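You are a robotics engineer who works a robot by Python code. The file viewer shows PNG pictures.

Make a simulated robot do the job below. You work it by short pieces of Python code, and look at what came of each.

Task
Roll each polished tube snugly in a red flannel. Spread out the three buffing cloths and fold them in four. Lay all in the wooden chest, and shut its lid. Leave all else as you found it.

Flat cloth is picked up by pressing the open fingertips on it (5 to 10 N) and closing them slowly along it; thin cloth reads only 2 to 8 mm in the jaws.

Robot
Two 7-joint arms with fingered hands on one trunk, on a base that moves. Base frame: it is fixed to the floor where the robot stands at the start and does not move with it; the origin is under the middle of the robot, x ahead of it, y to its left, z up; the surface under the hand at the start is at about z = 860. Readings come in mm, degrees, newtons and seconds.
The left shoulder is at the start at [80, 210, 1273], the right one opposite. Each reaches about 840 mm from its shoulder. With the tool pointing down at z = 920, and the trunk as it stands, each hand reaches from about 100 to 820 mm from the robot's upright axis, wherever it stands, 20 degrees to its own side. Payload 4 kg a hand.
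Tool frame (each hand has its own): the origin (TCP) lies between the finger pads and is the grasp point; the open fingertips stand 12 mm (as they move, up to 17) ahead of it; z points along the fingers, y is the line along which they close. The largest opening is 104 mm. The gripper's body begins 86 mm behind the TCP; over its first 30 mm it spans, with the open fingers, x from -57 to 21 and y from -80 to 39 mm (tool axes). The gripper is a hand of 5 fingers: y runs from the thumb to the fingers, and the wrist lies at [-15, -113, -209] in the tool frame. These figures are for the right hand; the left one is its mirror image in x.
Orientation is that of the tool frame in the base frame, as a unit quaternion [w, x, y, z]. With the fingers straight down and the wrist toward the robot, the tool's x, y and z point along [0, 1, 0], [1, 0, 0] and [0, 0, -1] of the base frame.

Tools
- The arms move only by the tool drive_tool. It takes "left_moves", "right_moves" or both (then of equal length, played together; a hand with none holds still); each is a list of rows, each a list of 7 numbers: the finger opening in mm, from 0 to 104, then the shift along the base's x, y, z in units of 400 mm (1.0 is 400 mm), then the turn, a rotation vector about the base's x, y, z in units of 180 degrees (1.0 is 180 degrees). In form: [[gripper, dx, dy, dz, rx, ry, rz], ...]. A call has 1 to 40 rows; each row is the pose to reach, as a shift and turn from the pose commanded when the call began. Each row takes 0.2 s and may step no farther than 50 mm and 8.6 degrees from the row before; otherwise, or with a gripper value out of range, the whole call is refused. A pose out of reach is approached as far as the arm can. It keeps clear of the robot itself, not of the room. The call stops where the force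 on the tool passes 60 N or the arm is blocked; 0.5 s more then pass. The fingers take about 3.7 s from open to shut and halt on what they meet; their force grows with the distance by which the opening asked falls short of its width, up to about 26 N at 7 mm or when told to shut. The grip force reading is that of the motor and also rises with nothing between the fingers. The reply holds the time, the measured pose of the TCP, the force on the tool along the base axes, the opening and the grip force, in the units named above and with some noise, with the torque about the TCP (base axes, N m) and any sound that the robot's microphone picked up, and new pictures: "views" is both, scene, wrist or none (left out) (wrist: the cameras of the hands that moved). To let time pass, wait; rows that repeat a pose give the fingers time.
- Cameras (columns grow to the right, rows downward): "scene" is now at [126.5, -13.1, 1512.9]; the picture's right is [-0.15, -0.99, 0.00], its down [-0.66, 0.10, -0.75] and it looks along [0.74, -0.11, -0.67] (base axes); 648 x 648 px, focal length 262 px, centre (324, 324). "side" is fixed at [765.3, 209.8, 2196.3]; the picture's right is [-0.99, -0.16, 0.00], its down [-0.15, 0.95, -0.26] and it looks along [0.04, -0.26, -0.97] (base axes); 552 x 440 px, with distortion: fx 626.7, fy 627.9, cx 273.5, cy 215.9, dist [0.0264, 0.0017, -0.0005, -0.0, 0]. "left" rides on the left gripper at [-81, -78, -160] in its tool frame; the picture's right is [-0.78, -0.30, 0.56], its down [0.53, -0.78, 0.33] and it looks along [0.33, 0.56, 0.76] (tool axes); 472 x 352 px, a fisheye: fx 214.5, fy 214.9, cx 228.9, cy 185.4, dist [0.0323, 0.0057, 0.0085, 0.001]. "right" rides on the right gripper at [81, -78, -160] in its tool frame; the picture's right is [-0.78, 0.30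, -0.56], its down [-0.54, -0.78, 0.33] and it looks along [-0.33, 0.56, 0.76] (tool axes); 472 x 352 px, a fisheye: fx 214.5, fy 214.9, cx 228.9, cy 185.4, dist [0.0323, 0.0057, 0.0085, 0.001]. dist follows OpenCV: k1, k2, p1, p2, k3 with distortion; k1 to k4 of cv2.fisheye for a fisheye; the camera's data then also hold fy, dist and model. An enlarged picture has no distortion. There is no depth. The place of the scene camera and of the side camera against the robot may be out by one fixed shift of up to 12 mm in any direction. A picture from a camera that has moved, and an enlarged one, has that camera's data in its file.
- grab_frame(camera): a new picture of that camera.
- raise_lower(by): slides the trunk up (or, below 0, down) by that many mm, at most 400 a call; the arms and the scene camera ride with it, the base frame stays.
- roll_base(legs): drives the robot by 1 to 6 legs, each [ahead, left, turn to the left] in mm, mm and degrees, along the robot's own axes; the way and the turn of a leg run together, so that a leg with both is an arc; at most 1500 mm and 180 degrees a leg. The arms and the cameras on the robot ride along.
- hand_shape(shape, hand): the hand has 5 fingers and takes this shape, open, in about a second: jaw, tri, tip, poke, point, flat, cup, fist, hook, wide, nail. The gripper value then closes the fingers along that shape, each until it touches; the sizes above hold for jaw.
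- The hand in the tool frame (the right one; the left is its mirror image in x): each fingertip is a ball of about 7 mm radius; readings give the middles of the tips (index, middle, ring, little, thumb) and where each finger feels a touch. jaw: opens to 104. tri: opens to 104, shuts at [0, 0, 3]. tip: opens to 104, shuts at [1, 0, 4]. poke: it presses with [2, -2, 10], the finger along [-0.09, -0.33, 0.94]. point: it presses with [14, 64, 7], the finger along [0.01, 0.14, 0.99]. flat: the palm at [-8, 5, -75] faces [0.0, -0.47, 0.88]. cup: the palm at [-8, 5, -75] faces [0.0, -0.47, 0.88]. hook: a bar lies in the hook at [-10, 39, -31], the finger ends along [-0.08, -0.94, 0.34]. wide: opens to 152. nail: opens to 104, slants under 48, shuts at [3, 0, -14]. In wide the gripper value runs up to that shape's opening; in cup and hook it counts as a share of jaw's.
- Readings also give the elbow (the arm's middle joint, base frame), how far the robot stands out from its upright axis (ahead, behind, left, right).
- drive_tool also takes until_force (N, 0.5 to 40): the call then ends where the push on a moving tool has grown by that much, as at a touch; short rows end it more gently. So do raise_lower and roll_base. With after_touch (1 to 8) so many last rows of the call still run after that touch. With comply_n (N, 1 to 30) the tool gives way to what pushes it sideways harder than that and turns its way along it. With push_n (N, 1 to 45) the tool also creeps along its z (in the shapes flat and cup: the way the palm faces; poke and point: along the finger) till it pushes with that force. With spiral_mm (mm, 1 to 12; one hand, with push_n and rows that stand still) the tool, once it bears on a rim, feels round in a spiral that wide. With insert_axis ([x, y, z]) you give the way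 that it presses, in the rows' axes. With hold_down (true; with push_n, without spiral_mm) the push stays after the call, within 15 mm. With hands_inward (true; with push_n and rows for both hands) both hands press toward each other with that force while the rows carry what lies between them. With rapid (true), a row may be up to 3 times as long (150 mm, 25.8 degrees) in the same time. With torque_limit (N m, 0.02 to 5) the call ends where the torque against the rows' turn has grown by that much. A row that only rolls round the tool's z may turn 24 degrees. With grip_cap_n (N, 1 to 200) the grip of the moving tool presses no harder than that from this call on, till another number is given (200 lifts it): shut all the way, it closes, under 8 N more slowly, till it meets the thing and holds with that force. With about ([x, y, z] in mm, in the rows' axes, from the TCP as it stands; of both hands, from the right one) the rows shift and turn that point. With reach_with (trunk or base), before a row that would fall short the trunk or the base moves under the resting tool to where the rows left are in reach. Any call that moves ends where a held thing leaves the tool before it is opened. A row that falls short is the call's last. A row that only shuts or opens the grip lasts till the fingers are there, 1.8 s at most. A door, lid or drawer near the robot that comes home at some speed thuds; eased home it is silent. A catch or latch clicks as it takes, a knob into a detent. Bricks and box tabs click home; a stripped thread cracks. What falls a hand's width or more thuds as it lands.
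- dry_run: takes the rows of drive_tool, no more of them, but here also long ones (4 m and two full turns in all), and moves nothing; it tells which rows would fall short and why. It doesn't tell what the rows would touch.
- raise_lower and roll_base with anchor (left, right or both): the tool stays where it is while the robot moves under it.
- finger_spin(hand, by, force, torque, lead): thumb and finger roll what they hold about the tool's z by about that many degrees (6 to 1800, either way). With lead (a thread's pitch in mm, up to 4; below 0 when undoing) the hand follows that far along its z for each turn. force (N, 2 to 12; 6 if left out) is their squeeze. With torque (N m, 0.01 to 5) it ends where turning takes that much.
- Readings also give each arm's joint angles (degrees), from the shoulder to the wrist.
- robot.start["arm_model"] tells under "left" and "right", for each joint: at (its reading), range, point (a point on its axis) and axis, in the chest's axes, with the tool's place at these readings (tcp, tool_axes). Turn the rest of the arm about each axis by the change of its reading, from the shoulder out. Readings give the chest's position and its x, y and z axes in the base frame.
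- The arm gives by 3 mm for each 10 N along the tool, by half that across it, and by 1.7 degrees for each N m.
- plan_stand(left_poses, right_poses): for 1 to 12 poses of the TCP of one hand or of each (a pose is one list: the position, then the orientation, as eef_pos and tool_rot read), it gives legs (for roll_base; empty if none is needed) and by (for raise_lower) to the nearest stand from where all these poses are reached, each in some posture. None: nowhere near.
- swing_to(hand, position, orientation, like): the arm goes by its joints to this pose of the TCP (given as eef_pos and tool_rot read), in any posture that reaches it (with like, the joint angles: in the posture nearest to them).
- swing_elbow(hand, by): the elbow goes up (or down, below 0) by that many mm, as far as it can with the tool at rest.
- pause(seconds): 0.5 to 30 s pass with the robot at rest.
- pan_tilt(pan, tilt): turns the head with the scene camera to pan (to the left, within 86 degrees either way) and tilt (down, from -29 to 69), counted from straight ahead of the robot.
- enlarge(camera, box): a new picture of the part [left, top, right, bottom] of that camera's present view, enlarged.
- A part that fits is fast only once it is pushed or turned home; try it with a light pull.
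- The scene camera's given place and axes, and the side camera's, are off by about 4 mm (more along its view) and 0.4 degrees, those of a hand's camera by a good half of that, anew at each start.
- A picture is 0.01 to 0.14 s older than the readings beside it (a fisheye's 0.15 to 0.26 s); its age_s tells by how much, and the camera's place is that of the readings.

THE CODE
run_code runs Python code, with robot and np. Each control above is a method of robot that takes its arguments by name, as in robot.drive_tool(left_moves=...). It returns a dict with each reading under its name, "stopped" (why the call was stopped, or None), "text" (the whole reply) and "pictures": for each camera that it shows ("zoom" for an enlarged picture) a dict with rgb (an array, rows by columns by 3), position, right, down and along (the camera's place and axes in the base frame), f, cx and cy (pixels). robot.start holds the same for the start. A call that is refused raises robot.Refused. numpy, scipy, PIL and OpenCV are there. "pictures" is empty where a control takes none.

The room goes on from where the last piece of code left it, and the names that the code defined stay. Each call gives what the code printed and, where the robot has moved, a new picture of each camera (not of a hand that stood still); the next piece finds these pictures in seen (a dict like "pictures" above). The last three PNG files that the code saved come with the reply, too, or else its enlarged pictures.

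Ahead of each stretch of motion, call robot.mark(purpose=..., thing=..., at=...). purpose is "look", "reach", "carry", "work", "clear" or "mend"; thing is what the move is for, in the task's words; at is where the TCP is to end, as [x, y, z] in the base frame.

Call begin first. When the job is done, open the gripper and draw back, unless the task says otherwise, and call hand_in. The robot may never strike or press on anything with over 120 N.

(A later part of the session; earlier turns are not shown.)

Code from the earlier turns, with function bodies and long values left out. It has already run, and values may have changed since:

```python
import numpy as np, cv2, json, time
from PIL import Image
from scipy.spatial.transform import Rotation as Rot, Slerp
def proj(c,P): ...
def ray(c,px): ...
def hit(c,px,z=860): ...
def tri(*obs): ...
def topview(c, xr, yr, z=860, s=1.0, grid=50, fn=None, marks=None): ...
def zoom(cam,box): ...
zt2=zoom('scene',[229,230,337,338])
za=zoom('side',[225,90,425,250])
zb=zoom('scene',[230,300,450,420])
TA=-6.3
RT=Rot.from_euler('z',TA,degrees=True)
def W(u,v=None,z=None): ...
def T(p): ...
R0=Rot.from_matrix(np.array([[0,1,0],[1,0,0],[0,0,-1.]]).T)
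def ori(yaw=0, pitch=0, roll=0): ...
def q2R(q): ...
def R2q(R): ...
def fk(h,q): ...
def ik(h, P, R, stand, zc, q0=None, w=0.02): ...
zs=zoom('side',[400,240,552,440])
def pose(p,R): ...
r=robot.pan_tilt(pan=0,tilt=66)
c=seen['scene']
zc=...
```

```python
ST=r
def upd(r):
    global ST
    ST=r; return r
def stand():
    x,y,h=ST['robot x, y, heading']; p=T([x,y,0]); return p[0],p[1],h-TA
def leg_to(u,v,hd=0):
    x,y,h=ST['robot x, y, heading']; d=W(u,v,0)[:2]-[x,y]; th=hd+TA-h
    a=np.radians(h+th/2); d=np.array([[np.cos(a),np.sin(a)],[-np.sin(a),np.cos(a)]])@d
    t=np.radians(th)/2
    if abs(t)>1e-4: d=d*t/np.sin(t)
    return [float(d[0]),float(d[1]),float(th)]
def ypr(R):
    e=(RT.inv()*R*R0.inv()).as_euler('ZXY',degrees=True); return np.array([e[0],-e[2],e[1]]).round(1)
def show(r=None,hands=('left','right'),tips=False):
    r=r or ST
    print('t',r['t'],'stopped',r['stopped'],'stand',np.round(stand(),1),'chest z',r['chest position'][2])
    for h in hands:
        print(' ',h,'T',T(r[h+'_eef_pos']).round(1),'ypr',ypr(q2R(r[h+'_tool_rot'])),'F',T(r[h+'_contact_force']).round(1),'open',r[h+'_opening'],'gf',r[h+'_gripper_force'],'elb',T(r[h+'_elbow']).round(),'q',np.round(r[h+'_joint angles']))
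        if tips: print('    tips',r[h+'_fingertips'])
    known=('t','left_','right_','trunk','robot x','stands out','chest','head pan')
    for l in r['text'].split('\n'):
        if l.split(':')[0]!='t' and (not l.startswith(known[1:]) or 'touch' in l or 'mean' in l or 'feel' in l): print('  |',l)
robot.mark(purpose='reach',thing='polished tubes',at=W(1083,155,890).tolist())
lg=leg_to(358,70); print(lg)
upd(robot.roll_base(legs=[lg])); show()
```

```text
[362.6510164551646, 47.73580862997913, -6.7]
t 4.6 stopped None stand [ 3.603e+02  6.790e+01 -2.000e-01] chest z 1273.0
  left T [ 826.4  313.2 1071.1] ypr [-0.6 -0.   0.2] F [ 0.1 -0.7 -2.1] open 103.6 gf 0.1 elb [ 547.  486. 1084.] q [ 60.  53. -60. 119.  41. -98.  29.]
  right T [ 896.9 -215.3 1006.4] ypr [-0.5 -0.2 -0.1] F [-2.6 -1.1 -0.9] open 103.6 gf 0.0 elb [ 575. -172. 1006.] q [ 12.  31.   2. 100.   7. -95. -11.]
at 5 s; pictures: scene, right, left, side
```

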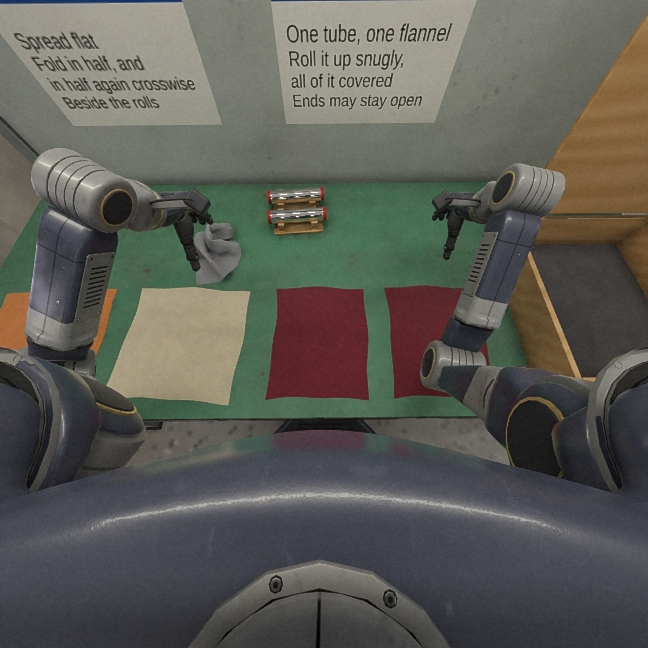

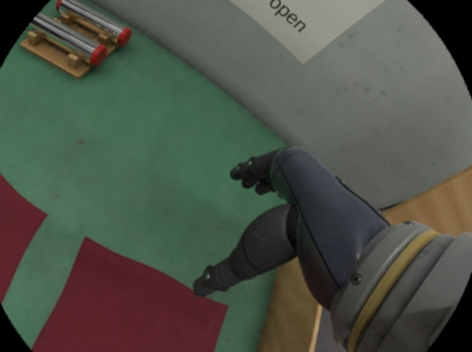

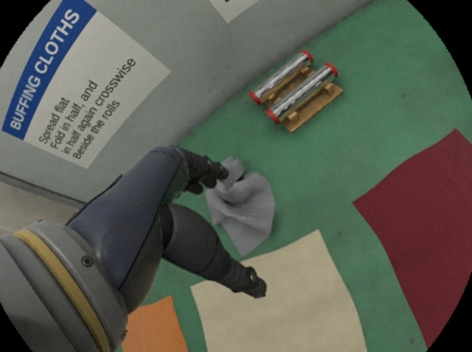

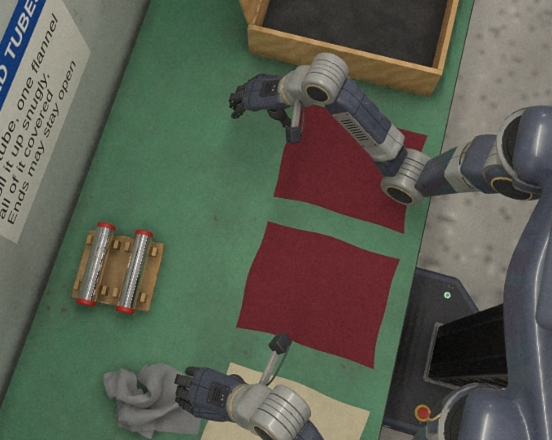

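```python
np.set_printoptions(suppress=True,linewidth=160)
P1=dict(seen)
zR=zoom('right',[20,0,140,100]); zL=zoom('left',[240,35,360,145]); zS=zoom('scene',[242,160,350,268])
```

```text
at 5 s; pictures: 031_zoom.png, 032_zoom.png, 033_zoom.png
```

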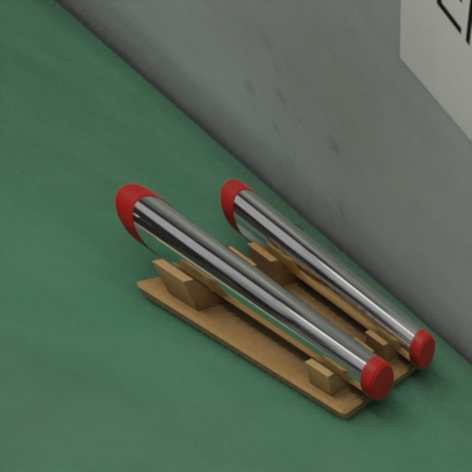

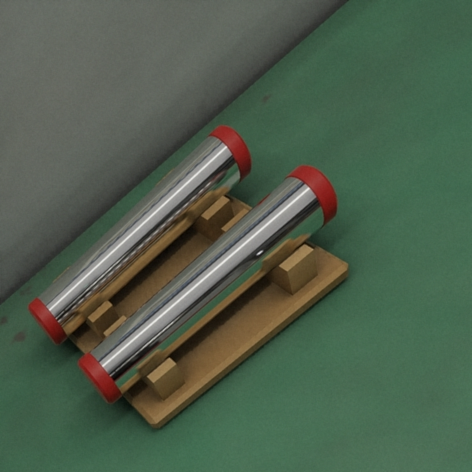

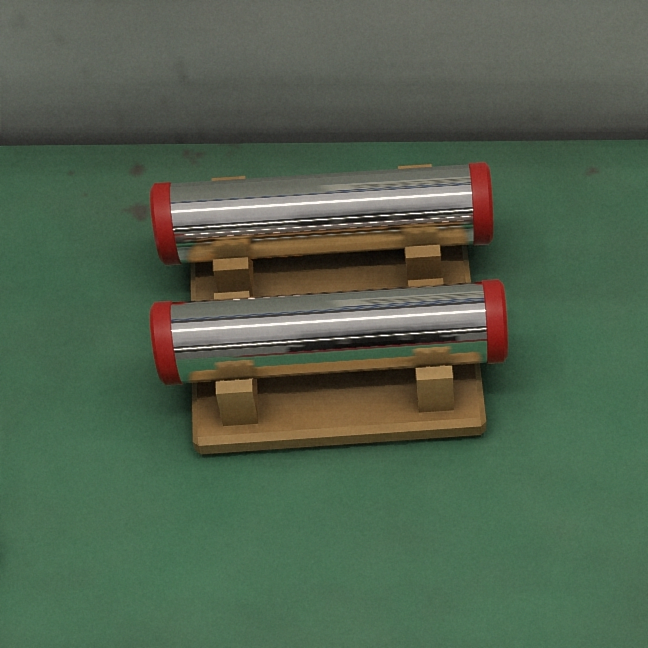

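```python
def triT(*o):
    p,e=tri(*o); return T(p).round(1),e
def hitT(c,px,z): return T(hit(c,px,z)).round(1)
print('rack near-left bottom',triT((zR,(138,291)),(zL,(156,429))), 'scene',triT((zS,(197,454)),(zt2,(227,410))),triT((zS,(197,454)),(zL,(156,429))))
print('rack near-right bottom',triT((zR,(344,419)),(zL,(348,275))), 'scene',triT((zS,(483,435)),(zt2,(435,398))),triT((zS,(483,435)),(zR,(344,419))))
print('near R cap',triT((zR,(376,378)),(zL,(313,194))),triT((zS,(495,321)),(zR,(376,378))))
print('far R cap',triT((zR,(422,349)),(zL,(229,153))),triT((zS,(481,204)),(zR,(422,349))))
print('near L cap',triT((zR,(141,214)),(zL,(101,377))),triT((zS,(165,342)),(zL,(101,377))))
print('far L cap',triT((zR,(238,205)),(zL,(47,321))),triT((zS,(164,223)),(zL,(47,321))))
print('F1 farR',triT((P1['right'],(47,214)),(P1['left'],(457,128))), T(tri((zc,(127,29)),(zb,(294,229)))[0]))
print('F1 farL',triT((P1['scene'],(277,288)),(P1['left'],(352,203))), T(tri((zc,(44,305)),(zb,(104,232)))[0]))
```

```text
rack near-left bottom (array([1033.4,  213.1,  863.8]), array([0., 0.])) scene (array([1030.7,  209.7,  859.1]), array([1.1, 1.1])) (array([1043.8,  212.9,  847.4]), array([2., 2.]))
rack near-right bottom (array([1045.7,   65.5,  861.6]), array([0.1, 0.1])) scene (array([1047.6,   64.9,  853.4]), array([1.1, 1.1])) (array([1045.7,   66.5,  858.2]), array([2.3, 2.3]))
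near R cap (array([1084.4,   58.8,  899.1]), array([0.3, 0.3])) (array([1084.2,   59.6,  895.7]), array([2.2, 2.2]))
far R cap (array([1170.1,   65.7,  897.6]), array([0.5, 0.5])) (array([1167.6,   65.8,  895.2]), array([2.8, 2.8]))
near L cap (array([1069.3,  223.2,  902.1]), array([0.2, 0.2])) (array([1074.2,  223.4,  893.6]), array([2.6, 2.6]))
far L cap (array([1154. ,  230.7,  901. ]), array([0.3, 0.3])) (array([1154.9,  230.4,  896.3]), array([3.4, 3.4]))
Traceback (most recent call last):
  File "code13", line 11, in <module>
    print('F1 farR',triT((P1['right'],(47,214)),(P1['left'],(457,128))), T(tri((zc,(127,29)),(zb,(294,229)))[0]))
                                                                           ~~~^^^^^^^^^^^^^^^^^^^^^^^^^^^^^^
  File "code2", line 39, in tri
    d=ray(c,px); M=np.eye(3)-np.outer(d,d); A+=M; b+=M@c['position']
  File "code2", line 19, in ray
    fx=c['f']; fy=c.get('fy',fx); m=c.get('model')
       ~^^^^^
TypeError: 'int' object is not subscriptable
at 5 s; pictures: none, as the robot has not moved
```

```python
def cur(h): return T(ST[h+'_eef_pos']), q2R(ST[h+'_tool_rot'])
GR={'left':104.,'right':104.}
def plan(left=None,right=None,v=40,w=7.0,sm=1.6,start=None):
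    """waypoints: (pos in table frame or None, Rot or None, grip or None[, step mm per row])"""
    H={k:x for k,x in (('left',left),('right',right)) if x is not None}
    K=len(next(iter(H.values())))
    D={}
    for h,wp in H.items():
        assert len(wp)==K
        p,R=cur(h) if not (start and h in start) else start[h]
        P=[np.array(p,float)];Rs=[R];G=[GR[h]];V=[]
        for x in wp:
            P.append(P[-1] if x[0] is None else np.array(x[0],float)); Rs.append(Rs[-1] if x[1] is None else x[1]); G.append(G[-1] if x[2] is None else x[2]); V.append(x[3] if len(x)>3 else v)
        D[h]=(np.array(P),Rs,np.array(G,float),V)
    seg=[max(max(np.linalg.norm(P[i+1]-P[i])/V[i],np.degrees((Rs[i+1]*Rs[i].inv()).magnitude())/w,abs(G[i+1]-G[i])/6.0,0.3) for P,Rs,G,V in D.values()) for i in range(K)]
    S=np.r_[0,np.cumsum(seg)]; n=int(np.ceil(S[-1]+sm)); S=S*(n-sm)/S[-1]
    out={}
    for h,(P,Rs,G,V) in D.items():
        sl=Slerp(S,Rot.concatenate(Rs)); rows=[]
        for k in range(1,n+1):
            ss=np.clip(k-np.linspace(0,sm,9),0,S[-1])
            p=np.array([np.interp(ss,S,P[:,j]).mean() for j in range(3)]); R=sl(ss).mean(); g=float(np.interp(min(k,S[-1]),S,G))
            rows.append([g]+list(RT.apply(p-P[0])/400)+list((R*Rs[0].inv()).as_rotvec()/np.pi))
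        out[h+'_moves']=[[float(a) for a in r_] for r_ in rows]
    return out
def dry(**kw):
    m=plan(**kw); print(len(next(iter(m.values()))),'rows:',robot.dry_run(**m)['text'])
def go(left=None,right=None,v=40,w=7.0,sm=1.6,hold=0,quiet=False,start=None,**kw):
    m=plan(left,right,v,w,sm,start)
    for k in m: m[k]+= [m[k][-1]]*hold
    r=upd(robot.drive_tool(**m,**kw))
    for k in m: GR[k[:-6]]=m[k][-1][0]
    if not quiet: show(hands=[k[:-6] for k in m])
    return r
def mark(p,t,at): robot.mark(purpose=p,thing=t,at=[float(x) for x in W(at)])
TN=np.array([1077,141,899.]); TF=np.array([1162,148,899.])
dry(right=[((1055,146,965),ori(5,20),62),(TN+[0,5,-2],None,None,15)])
dry(left=[((1140,143,965),ori(5,25),62),(TF+[0,-5,-2],None,None,15)])
```

```text
17 rows: every row is in reach
right fingertips at the last pose, as now bent (base frame): [[1141.0, 31.0, 915.0], [1142.0, 14.0, 914.0], [1140.0, -3.0, 918.0], [1131.0, -17.0, 935.0], [1031.0, 28.0, 875.0]]
16 rows: every row is in reach
left fingertips at the last pose, as now bent (base frame): [[1223.0, 7.0, 919.0], [1225.0, 24.0, 919.0], [1225.0, 41.0, 923.0], [1214.0, 56.0, 939.0], [1117.0, 16.0, 871.0]]
at 5 s; pictures: scene, side
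```

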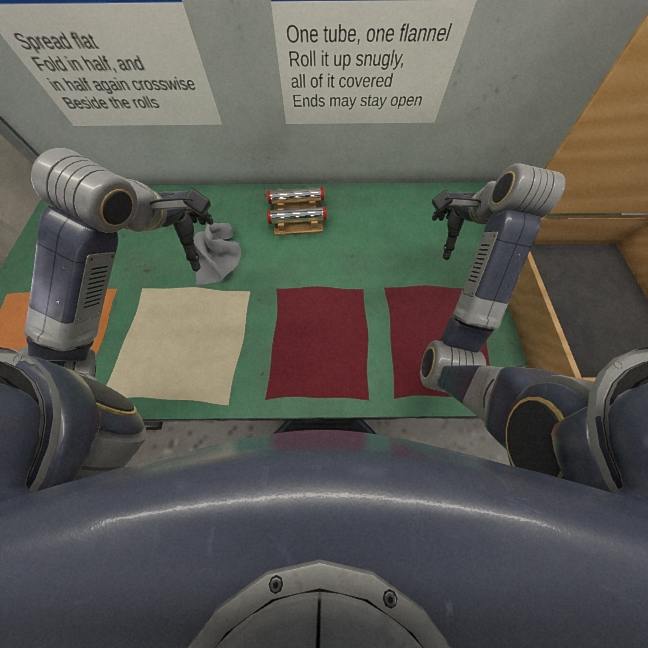

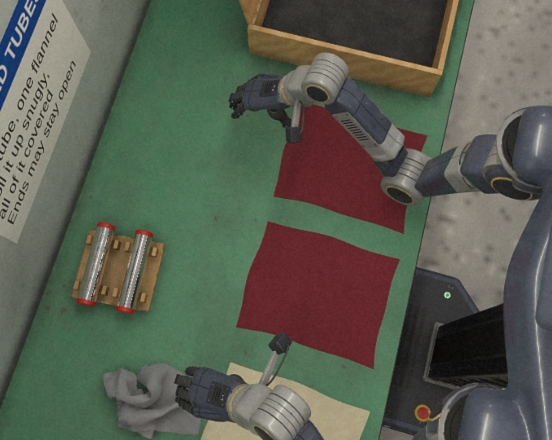

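```python
mark('reach','polished tube',TN+[0,5,-2])
go(right=[((1030,90,985),ori(4,17),68),((1060,146,950),ori(5,20),62,25)]); show(tips=True,hands=['right'])
```

```text
t 8.2 stopped None stand [360.2  67.8  -0.2] chest z 1273.0
  right T [1059.1  145.6  949.8] ypr [ 5.  20.  -0.1] F [-0.9  0.6 -0.8] open 62.5 gf 0.1 elb [ 637.  -56. 1062.] q [-26.  49. -13.  47. -25. -47.  42.]
  | right joints allow a turn about the tool's z of: [50.0, -80.0]
t 8.2 stopped None stand [360.2  67.8  -0.2] chest z 1273.0
  right T [1059.1  145.6  949.8] ypr [ 5.  20.  -0.1] F [-0.9  0.6 -0.8] open 62.5 gf 0.1 elb [ 637.  -56. 1062.] q [-26.  49. -13.  47. -25. -47.  42.]
    tips [[6.2, 37.9, 3.4], [-10.7, 39.0, 4.0], [-26.8, 39.4, 0.0], [-42.2, 40.0, -11.8], [-0.2, -38.7, 2.6]]
  | right joints allow a turn about the tool's z of: [50.0, -80.0]
at 8 s; pictures: scene, right, side
```

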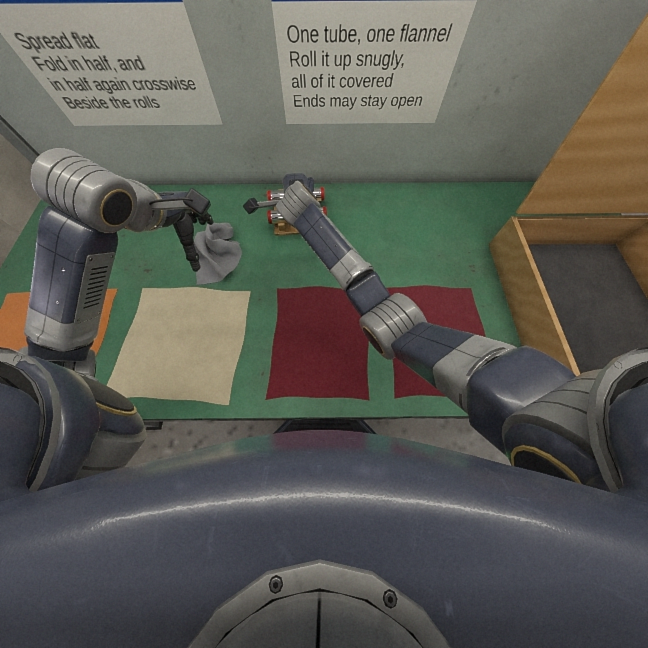

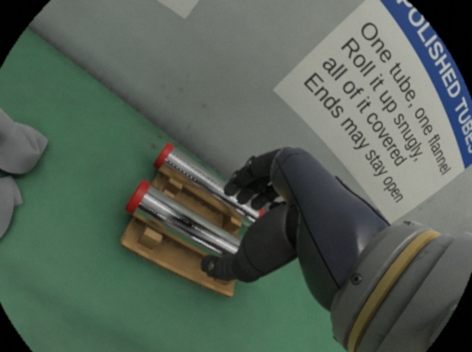

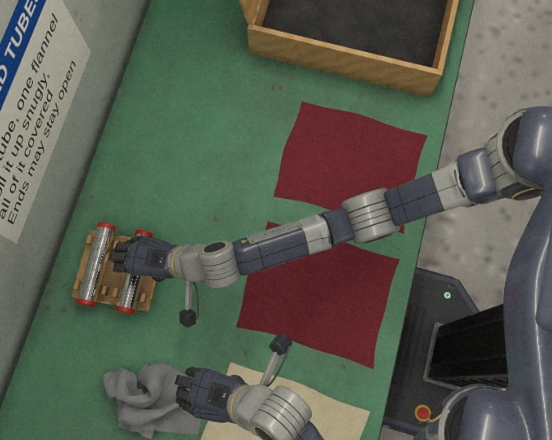

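```python
cR=seen['right']
print('near L cap',triT((cR,(138,197)),(zL,(101,377))),triT((cR,(138,197)),(zR,(141,214))))
print('far L cap',triT((cR,(164,156)),(zL,(47,321))),triT((cR,(164,156)),(zR,(238,205))))
print(proj(cR,W(1069.3,223.2,902)),proj(cR,W(1154,230.7,901)))
```

```text
near L cap (array([1069.3,  223. ,  902.2]), array([0.2, 0.2])) (array([1068.9,  222.8,  902.3]), array([0.1, 0.1]))
far L cap (array([1182.5,  230.8,  877.6]), array([0.4, 0.4])) (array([1151.7,  229. ,  901.5]), array([0.7, 0.7]))
[137.75937092 196.75736467] [163.79151051 154.2309018 ]
at 8 s; pictures: none, as the robot has not moved
```

```python
TN=np.array([1077,141,900.]); TF=np.array([1161,148,900.])
go(right=[(TN+[0,5,-2],None,58,15)],quiet=True)
go(right=[(None,None,24)],grip_cap_n=18,hold=1); show(tips=True,hands=['right'])
```

```text
t 12.2 stopped None stand [360.2  67.8  -0.2] chest z 1273.0
  right T [1077.   146.2  898.6] ypr [ 5.  20.  -0.1] F [-0.9 -0.7 -0.2] open 35.2 gf 17.7 elb [ 646.  -50. 1075.] q [-26.  52. -14.  31. -30. -36.  51.]
  | left_mean force: [-0.08, -0.37, -1.65]
  | right_mean force: [-1.43, -0.82, -1.06]
  | right_touch: [[5.5, 21.4, 4.1], [-10.6, 21.9, 3.6], [-27.4, 20.9, -0.8], -, [1.2, -17.2, 2.7]]
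  | right joints allow a turn about the tool's z of: [30.0, -60.0]
t 12.2 stopped None stand [360.2  67.8  -0.2] chest z 1273.0
  right T [1077.   146.2  898.6] ypr [ 5.  20.  -0.1] F [-0.9 -0.7 -0.2] open 35.2 gf 17.7 elb [ 646.  -50. 1075.] q [-26.  52. -14.  31. -30. -36.  51.]
    tips [[5.9, 25.9, 3.6], [-10.7, 27.3, 3.7], [-27.4, 27.1, -0.4], [-43.1, 23.6, -11.8], [0.9, -22.0, 2.2]]
  | left_mean force: [-0.08, -0.37, -1.65]
  | right_mean force: [-1.43, -0.82, -1.06]
  | right_touch: [[5.5, 21.4, 4.1], [-10.6, 21.9, 3.6], [-27.4, 20.9, -0.8], -, [1.2, -17.2, 2.7]]
  | right joints allow a turn about the tool's z of: [30.0, -60.0]
at 12 s; pictures: scene, right, side
```

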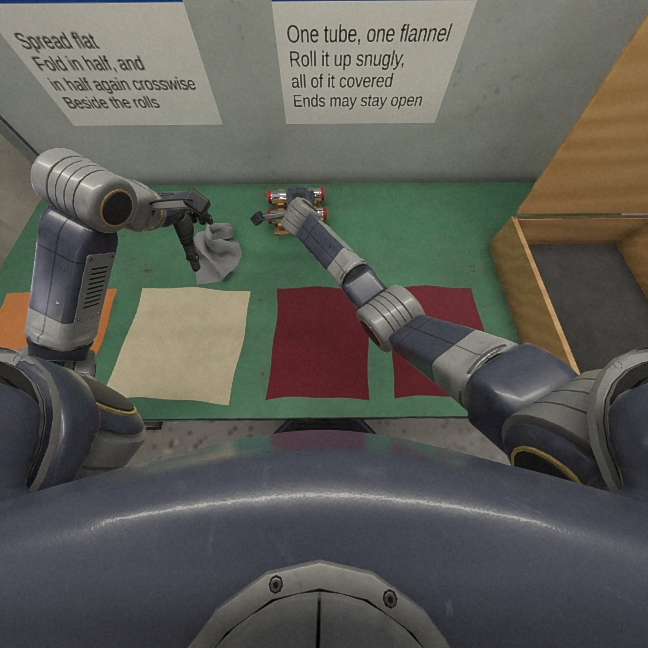

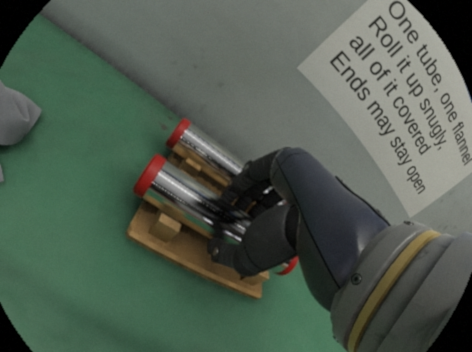

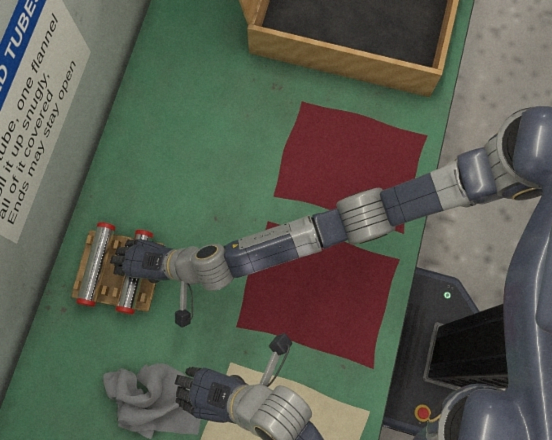

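```python
mark('reach','second polished tube (first one carried aside)',TF+[0,-5,-2])
kw=dict(right=[((1070,146,950),None,None,20),((980,-40,985),ori(3,12),None),((890,-205,985),ori(0,5),None),(None,None,None)],
        left=[((840,313,1068),None,92),((960,290,1030),ori(2,12),75),((1110,170,975),ori(5,22),62),((1143,143,950),ori(5,22),60,25)])
m=plan(**kw); print(robot.dry_run(**m)['text'])
go(**kw)
```

```text
every row is in reach
left fingertips at the last pose, as now bent (base frame): [[1205.0, 8.0, 970.0], [1207.0, 25.0, 969.0], [1207.0, 42.0, 973.0], [1197.0, 58.0, 990.0], [1097.0, 17.0, 927.0]]
right fingertips at the last pose, as now bent (base frame): [[889.0, -299.0, 983.0], [888.0, -316.0, 983.0], [886.0, -331.0, 987.0], [880.0, -347.0, 999.0], [840.0, -298.0, 981.0]]
t 16.7 stopped None stand [360.2  67.8  -0.2] chest z 1272.4
  left T [1141.7  141.9  950.7] ypr [ 4.9 22.1  0. ] F [-2.3 -0.1 -1.2] open 61.6 gf 0.0 elb [ 703.  306. 1122.] q [  3.  62. -61.  38.   2. -41.  60.]
  right T [ 890.2 -205.1  984.7] ypr [0.2 4.9 0. ] F [-0.2 -0.5 -3.8] open 34.6 gf 18.1 elb [ 536. -162.  988.] q [ 11.  23.   3. 104.   9. -86. -12.]
  | right_touch: [[6.3, 21.2, 3.5], [-10.9, 20.6, 3.7], [-26.9, 21.7, 1.1], -, [0.2, -17.6, 2.4]]
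  | left joints allow a turn about the tool's z of: [30.0, -40.0]
  | right joints allow a turn about the tool's z of: [200.0, -190.0]
at 17 s; pictures: scene, right, left, side
```

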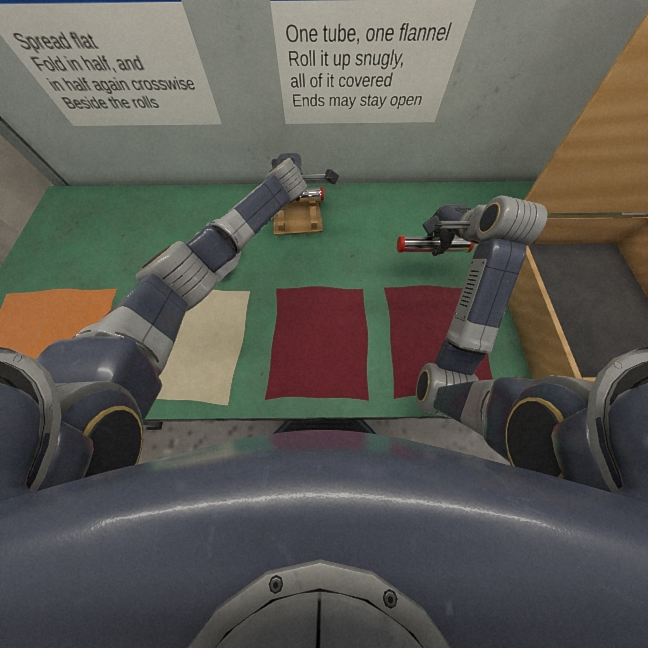

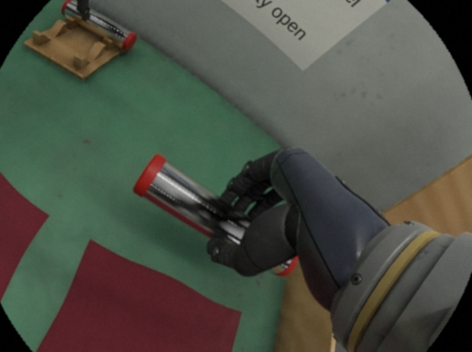

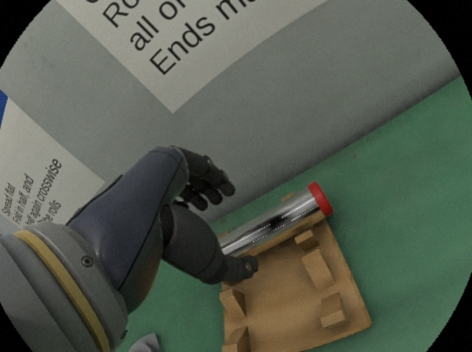

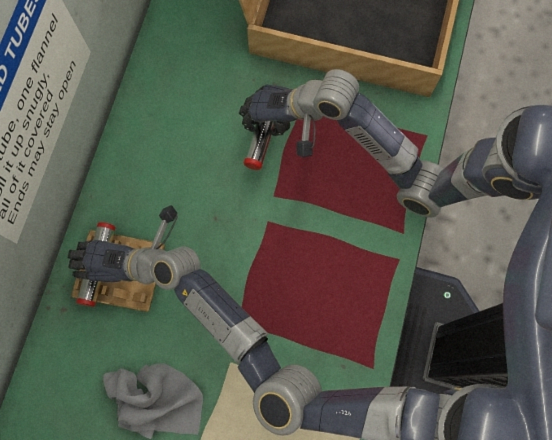

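```python
cL=seen['left']; P2=dict(seen)
print('far R cap',triT((cL,(320,199)),(zR,(422,349))), proj(cL,W(1169,65.7,898)))
print(T(ST['left_eef_pos']))
dry(left=[(TF+[0,-5,-2],ori(5,22),56,15)])
```

```text
far R cap (array([1174.3,   68.3,  893.8]), array([0.2, 0.2])) [322.25218245 199.25451973]
[1141.71888104  141.94293458  950.7       ]
6 rows: every row is in reach
left fingertips at the last pose, as now bent (base frame): [[1207.0, 8.0, 909.0], [1207.0, 25.0, 909.0], [1206.0, 41.0, 912.0], [1203.0, 57.0, 924.0], [1136.0, 15.0, 881.0]]
at 17 s; pictures: scene, side
```

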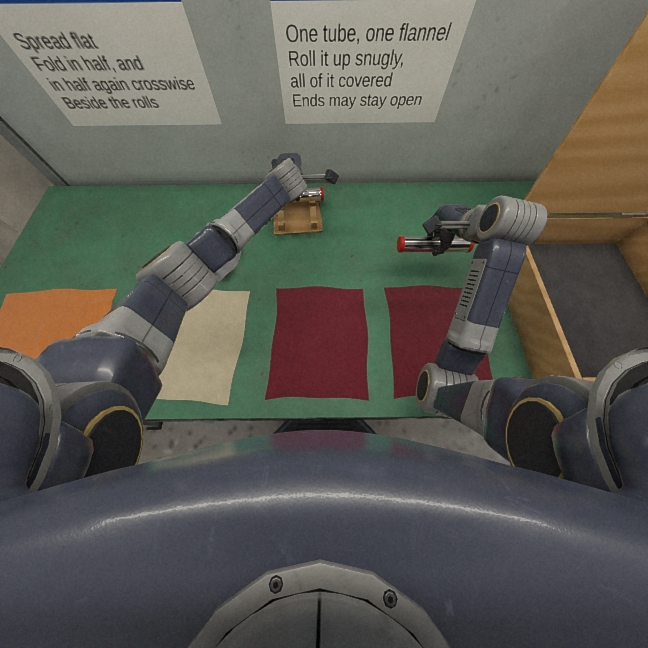

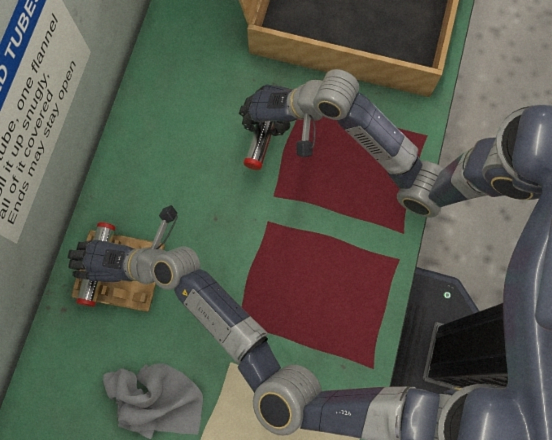

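```python
go(left=[(TF+[0,-5,-2],ori(5,22),56,15)],quiet=True)
go(left=[(None,None,24)],grip_cap_n=18)
if 28<ST['left_opening']<42:
    mark('carry','polished tubes',(900,100,985))
    go(left=[((1150,143,950),None,None,20),((1060,125,985),ori(3,14),None),((900,85,985),ori(0,5),None)])
```

```text
t 21.0 stopped None stand [360.2  67.8  -0.2] chest z 1272.4
  left T [1161.7  143.   897.8] ypr [ 4.8 22.  -0. ] F [-1.1 -2.8  0. ] open 34.6 gf 18.2 elb [ 709.  260. 1132.] q [ -7.  64. -60.  15.  -1. -26.  67.]
  | left_mean force: [-1.09, -2.7, -0.34]
  | left_touch: [[-5.8, 21.3, 3.9], [10.6, 20.5, 3.6], [26.5, 20.3, 0.0], [41.7, 16.9, -9.4], [-0.8, -18.0, 2.2]]
  | right_mean force: [-1.0, -0.98, -3.78]
  | right_touch: [[5.2, 22.1, 4.1], [-10.9, 21.6, 3.9], [-26.8, 20.9, 0.6], -, [-0.1, -16.0, 2.6]]
  | left joints allow a turn about the tool's z of: [10.0, -10.0]
t 23.8 stopped None stand [360.2  67.8  -0.2] chest z 1273.3
  left T [899.4  85.2 985.3] ypr [0.4 4.7 0.2] F [ 1.1 -1.2 -4. ] open 34.0 gf 17.9 elb [ 649.  348. 1065.] q [ 15.  48. -65.  95.  10. -89.  55.]
  | left_touch: [[-6.6, 21.1, 4.0], [11.0, 19.7, 3.8], [27.3, 19.5, -0.1], [41.2, 17.0, -8.5], [-0.3, -17.3, 2.1]]
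  | right_touch: [[5.1, 21.8, 3.7], [-10.2, 21.0, 4.1], [-27.4, 20.4, 0.2], -, [0.0, -17.0, 2.3]]
  | left joints allow a turn about the tool's z of: [200.0, -50.0]
at 24 s; pictures: scene, left, side
```

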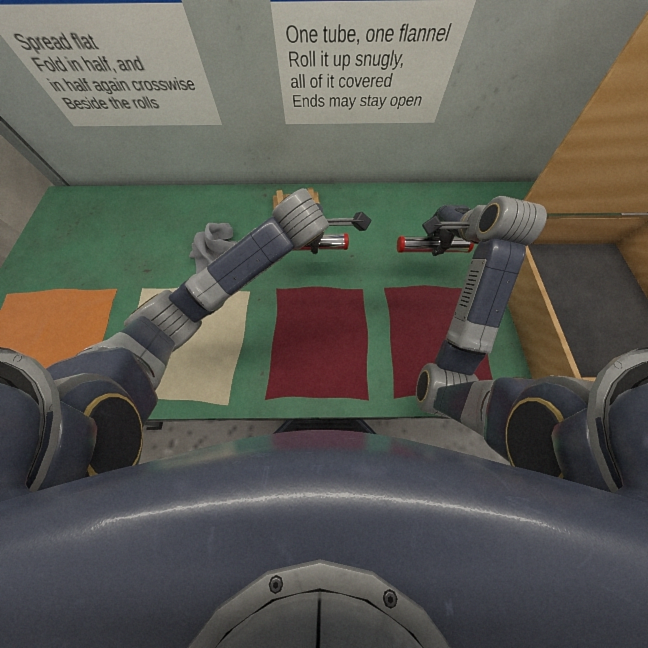

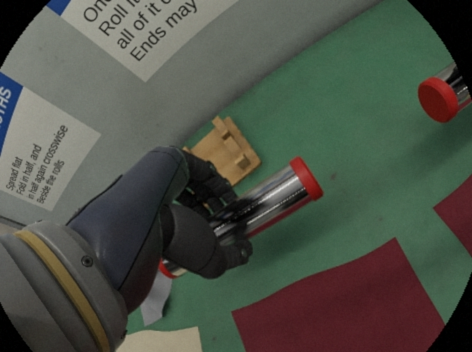

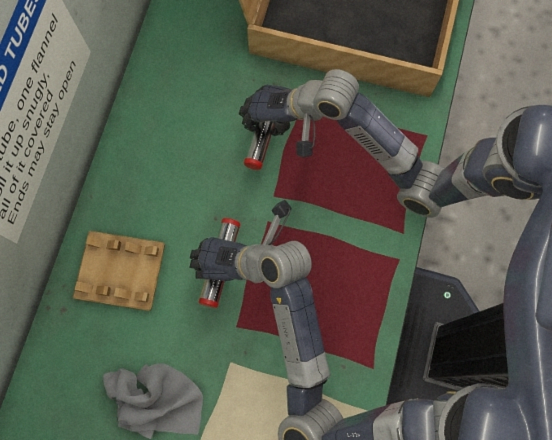

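```python
cL=seen['left']
print(hitT(cL,(232,311),861),hitT(cL,(396,238),861),hitT(cL,(433,207),861))
print(hitT(P2['right'],(48,215),861),hitT(P2['right'],(90,240),861),hitT(P2['right'],(241,312),861))
zside1=zoom('side',[225,210,425,380])
print('side',hitT(zside1,(44,305),861),hitT(zside1,(127,29),861),hitT(zside1,(471,128),861),hitT(zside1,(403,415),861),hitT(za,(134,294),861),hitT(za,(212,32),861),hitT(za,(494,397),861),hitT(P2['side'],(427,135),861))
mark('carry','polished tubes to the red flannels',(650,78,880))
upd(robot.roll_base(legs=[leg_to(160,68)])); show()
```

```text
[844.5 196.  861. ] [838.2 -46.3 861. ] [ 843.4 -105.6  861. ]
[841.6 -44.7 861. ] [ 844.2 -104.4  861. ] [ 841.3 -341.8  861. ]
side [845.5 196.9 861. ] [842.4 -42.4 861. ] [544.7 -36.1 861. ] [547.1 204.4 861. ] [ 845.3 -100.4  861. ] [ 843.  -339.6  861. ] [547.5 -93.7 861. ] [ 546.2 -334.   861. ]
t 25.9 stopped None stand [165.8  66.7   0. ] chest z 1273.3
  left T [700.8  88.2 985.4] ypr [0.4 4.7 0.4] F [-0.9 -2.2 -3. ] open 34.0 gf 18.3 elb [ 449.  350. 1065.] q [ 15.  48. -65.  94.  10. -89.  55.]
  right T [ 692.4 -202.3  984.7] ypr [0.4 5.  0. ] F [-0.6  0.1 -2.8] open 34.8 gf 17.9 elb [ 338. -160.  989.] q [ 11.  23.   3. 104.   9. -86. -12.]
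  | left_touch: [[-6.0, 20.6, 3.8], [10.6, 20.0, 4.0], [26.3, 20.6, -0.3], -, [0.2, -18.4, 2.7]]
  | right_touch: [[4.7, 21.7, 4.2], [-10.6, 21.3, 4.0], [-27.1, 21.1, -0.2], -, [-0.6, -17.1, 2.3]]
at 26 s; pictures: scene, right, left, side, 051_zoom.png
```

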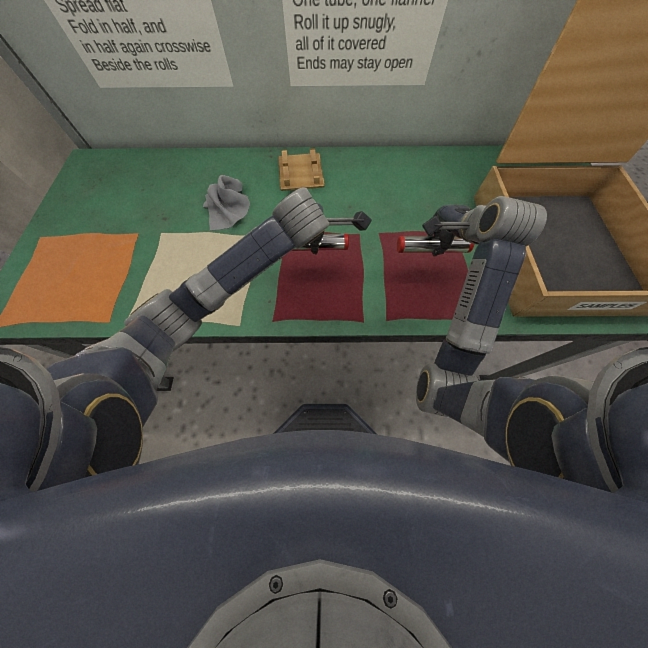

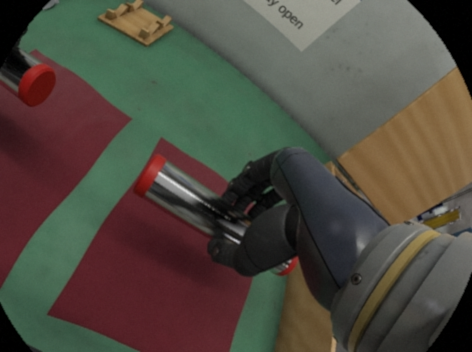

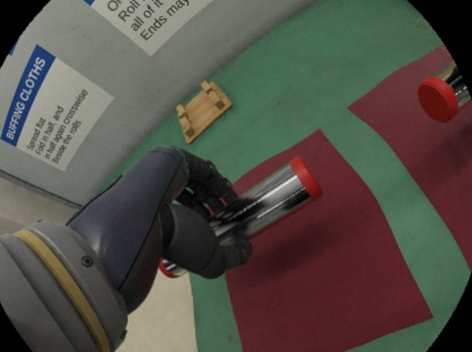

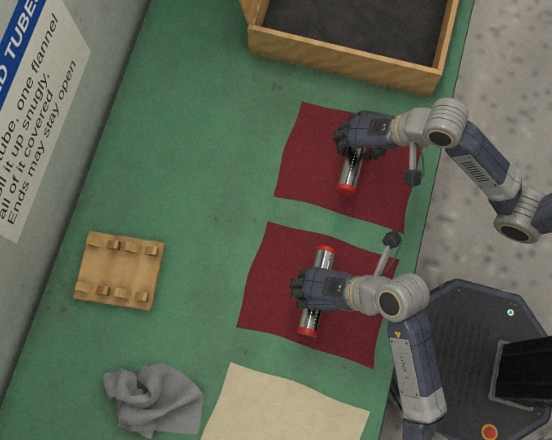

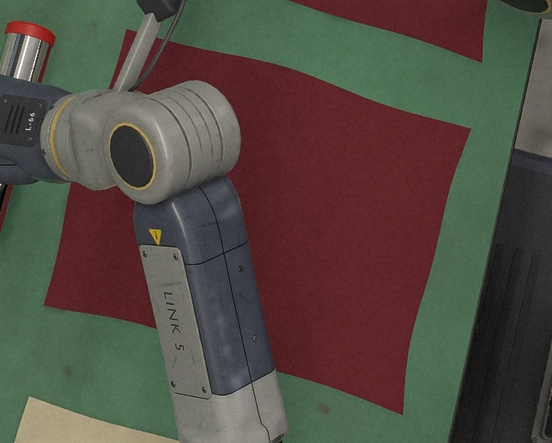

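```python
def tv(c,ur,vr,z=861,s=2.0,grid=50,fn=None,marks=None,gain=1.0):
    us=np.arange(ur[1],ur[0],-1/s); vs=np.arange(vr[1],vr[0],-1/s)
    U,V=np.meshgrid(us,vs,indexing='ij'); P=RT.apply(np.stack([U,V,np.full_like(U,z)],-1).reshape(-1,3)).reshape(U.shape+(3,))
    uv=proj(c,P).astype(np.float32)
    im=cv2.remap(c['rgb'],uv[...,0],uv[...,1],cv2.INTER_CUBIC)
    if gain!=1: im=np.clip(im.astype(float)*gain,0,255).astype(np.uint8)
    if grid:
        ov=im.copy(); gu=np.arange(np.ceil(ur[0]/grid)*grid,ur[1],grid); gv=np.arange(np.ceil(vr[0]/grid)*grid,vr[1],grid)
        for x in gu: r_=int(round((ur[1]-x)*s)); cv2.line(ov,(0,r_),(im.shape[1],r_),(255,255,255),1)
        for y in gv: q=int(round((vr[1]-y)*s)); cv2.line(ov,(q,0),(q,im.shape[0]),(255,255,255),1)
        im=cv2.addWeighted(ov,0.2,im,0.8,0)
        for x in gu: cv2.putText(im,str(int(x)),(2,int(round((ur[1]-x)*s))-2),0,0.4,(255,255,0),1,cv2.LINE_AA)
        for y in gv: cv2.putText(im,str(int(y)),(int(round((vr[1]-y)*s))-14,12),0,0.4,(255,255,0),1,cv2.LINE_AA)
    if marks is not None:
        for m in marks: cv2.drawMarker(im,(int(round((vr[1]-m[1])*s)),int(round((ur[1]-m[0])*s))),(0,255,255),cv2.MARKER_CROSS,10,1)
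    if fn: Image.fromarray(im).save(fn)
    return im
CSH={'side':W(-2,-3,0),'scene':np.array([0,0,0.])}
def zat(cam,ur,vr,z=861):
    c=robot.grab_frame(camera=cam)['pictures'][cam]
    pts=proj(c,np.array([W(u,v,z) for u in ur for v in vr])); Hh,Ww=c['rgb'].shape[:2]
    b=[max(0,pts[:,0].min()-3),max(0,pts[:,1].min()-3),min(Ww,pts[:,0].max()+3),min(Hh,pts[:,1].max()+3)]
    zz=dict(zoom(cam,b))
    if cam in CSH: zz['position']=zz['position']+CSH[cam]
    return zz
def top(cam,ur,vr,z=861,s=2.0,fn=None,**k):
    zz=zat(cam,ur,vr,z); tv(zz,ur,vr,z,s,fn=fn or cam+'_top.png',**k); return zz
z1=top('side',(600,800),(-340,220),z=985,grid=20)
```

```text
at 26 s; pictures: side_top.png
```

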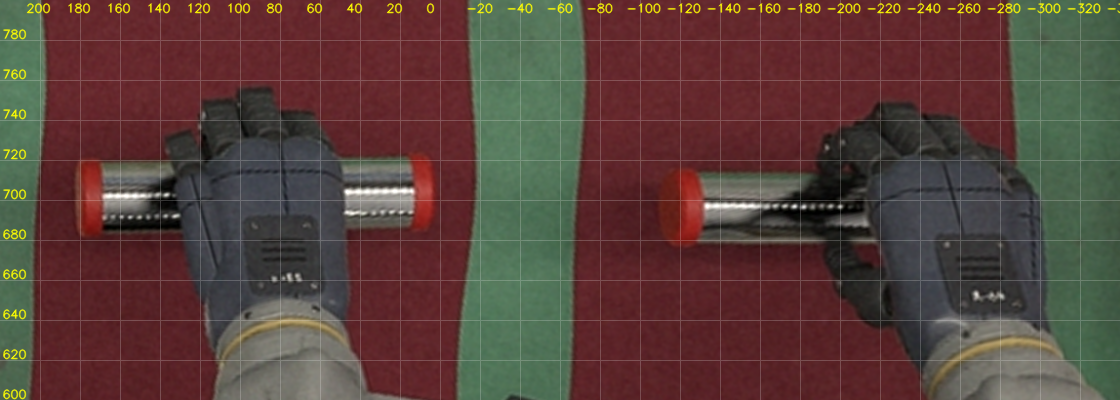

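```python
mark('carry','polished tubes onto the red flannels',(655,76,882))
go(left=[((657,76,920),ori(-0.8,0),None,30),((655,76,889),None,None,12)],right=[((656,-216,920),ori(0.8,0),None,30),((654,-216,889),None,None,12)])
r=go(left=[((655,76,879),None,None,1.2)],right=[((654,-216,879),None,None,1.2)],sm=0.5,until_force=5)
```

```text
t 27.9 stopped None stand [165.9  66.6   0. ] chest z 1273.5
  left T [655.4  76.2 888.6] ypr [-0.5  0.2  0. ] F [-0.9 -0.3 -2.8] open 33.9 gf 17.8 elb [ 399.  349. 1026.] q [ 18.  35. -74.  92.   3. -81.  58.]
  right T [ 654.5 -216.   888.5] ypr [ 0.7 -0.   0. ] F [-1.8 -1.5 -1.8] open 34.8 gf 18.0 elb [ 277. -149.  975.] q [ 13.  10.   4. 100.  11. -75. -18.]
  | left_touch: [[-5.8, 20.7, 3.9], [10.6, 20.0, 4.3], [26.3, 19.4, 0.0], -, [0.0, -17.9, 2.5]]
  | right_touch: [[4.5, 21.6, 3.6], [-9.9, 20.7, 4.1], [-25.9, 21.4, 0.5], -, [1.6, -17.6, 1.6]]
  | left joints allow a turn about the tool's z of: [200.0, -70.0]
  | right joints allow a turn about the tool's z of: [200.0, -180.0]
t 30.2 stopped stopped in row 9 (right hand): the force on the tool changed by as much as was asked; the commanded pose now lies on the row's line, as far along as the tool got stand [165.9  66.6   0. ] chest z 1273.4
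  left T [655.1  76.  882.9] ypr [-0.5  0.2  0. ] F [-0.9  0.2 -0.3] open 34.0 gf 17.9 elb [ 397.  348. 1024.] q [ 18.  35. -74.  91.   2. -80.  58.]
  right T [ 653.6 -216.   884.2] ypr [ 0.8 -0.   0. ] F [-1.7 -0.2 -0.3] open 34.9 gf 18.0 elb [ 275. -149.  975.] q [ 13.  10.   4. 100.  11. -74. -18.]
  | left_touch: [[-5.7, 21.2, 3.6], [11.0, 19.6, 3.8], [26.6, 20.6, -0.3], [42.9, 17.5, -9.5], [-0.3, -18.3, 2.6]]
  | right_touch: [[4.9, 22.5, 4.5], [-10.1, 20.2, 3.2], [-27.3, 21.6, 1.1], -, [0.7, -16.7, 2.0]]
  | left joints allow a turn about the tool's z of: [200.0, -70.0]
  | right joints allow a turn about the tool's z of: [200.0, -180.0]
  | stopped in row 9 (right hand): the force on the tool changed by as much as was asked; the commanded pose now lies on the row's line, as far along as the tool got
at 30 s; pictures: scene, right, left, side
```

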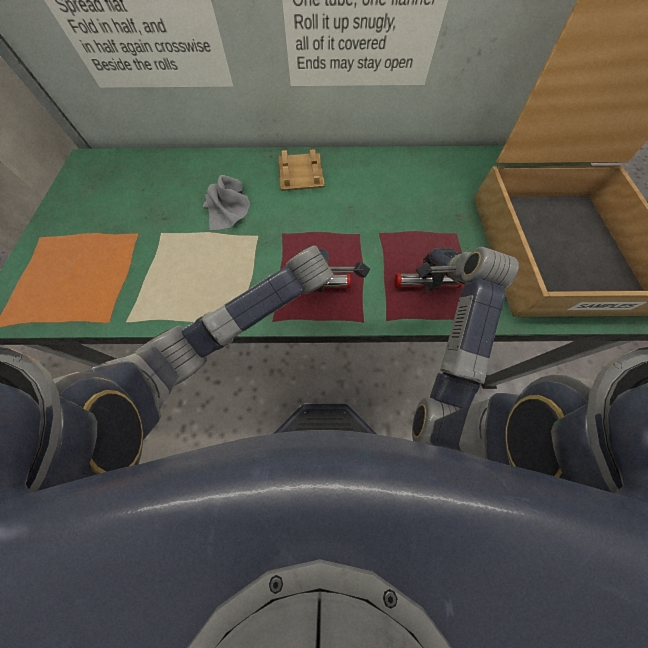

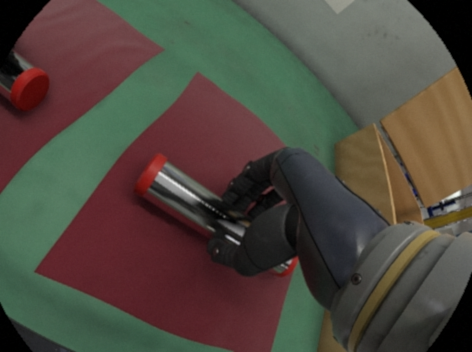

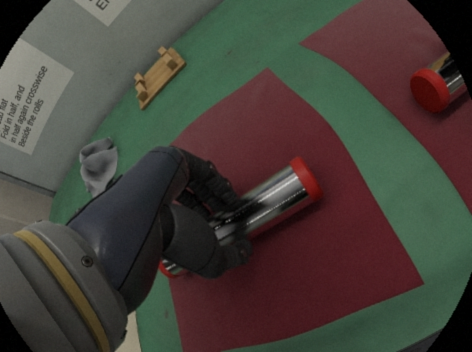

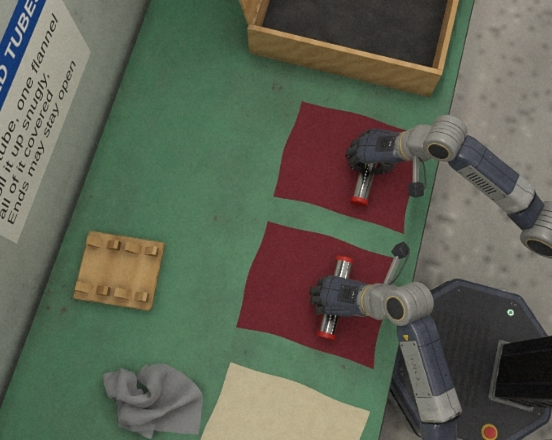

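```python
mark('clear','polished tubes',(655,76,940))
go(left=[(None,None,48)],right=[(None,None,48)],hold=1)
za_=zat('side',(560,760),(-340,220),880); time.sleep(1.0); zb_=zat('side',(560,760),(-340,220),880)
Image.fromarray(np.vstack([tv(za_,(600,720),(-340,220),880,grid=20),tv(zb_,(600,720),(-340,220),880,grid=20)])).save('a.png')
```

```text
t 32.1 stopped None stand [165.9  66.6   0. ] chest z 1273.5
  left T [655.1  75.6 882.3] ypr [-0.5  0.2  0. ] F [-1.2 -0.  -0.2] open 47.5 gf 0.0 elb [ 397.  348. 1024.] q [ 18.  35. -74.  91.   2. -80.  58.]
  right T [ 653.8 -216.2  884. ] ypr [0.8 0.2 0. ] F [-1.9 -0.5 -0.9] open 48.1 gf 0.1 elb [ 275. -149.  975.] q [ 13.  10.   4. 100.  11. -74. -18.]
  | left_mean force: [-1.12, 0.22, -0.22]
  | right_mean force: [-1.89, -0.15, -0.67]
  | left joints allow a turn about the tool's z of: [200.0, -70.0]
  | right joints allow a turn about the tool's z of: [200.0, -180.0]
at 32 s; pictures: scene, right, left, side, a.png
```

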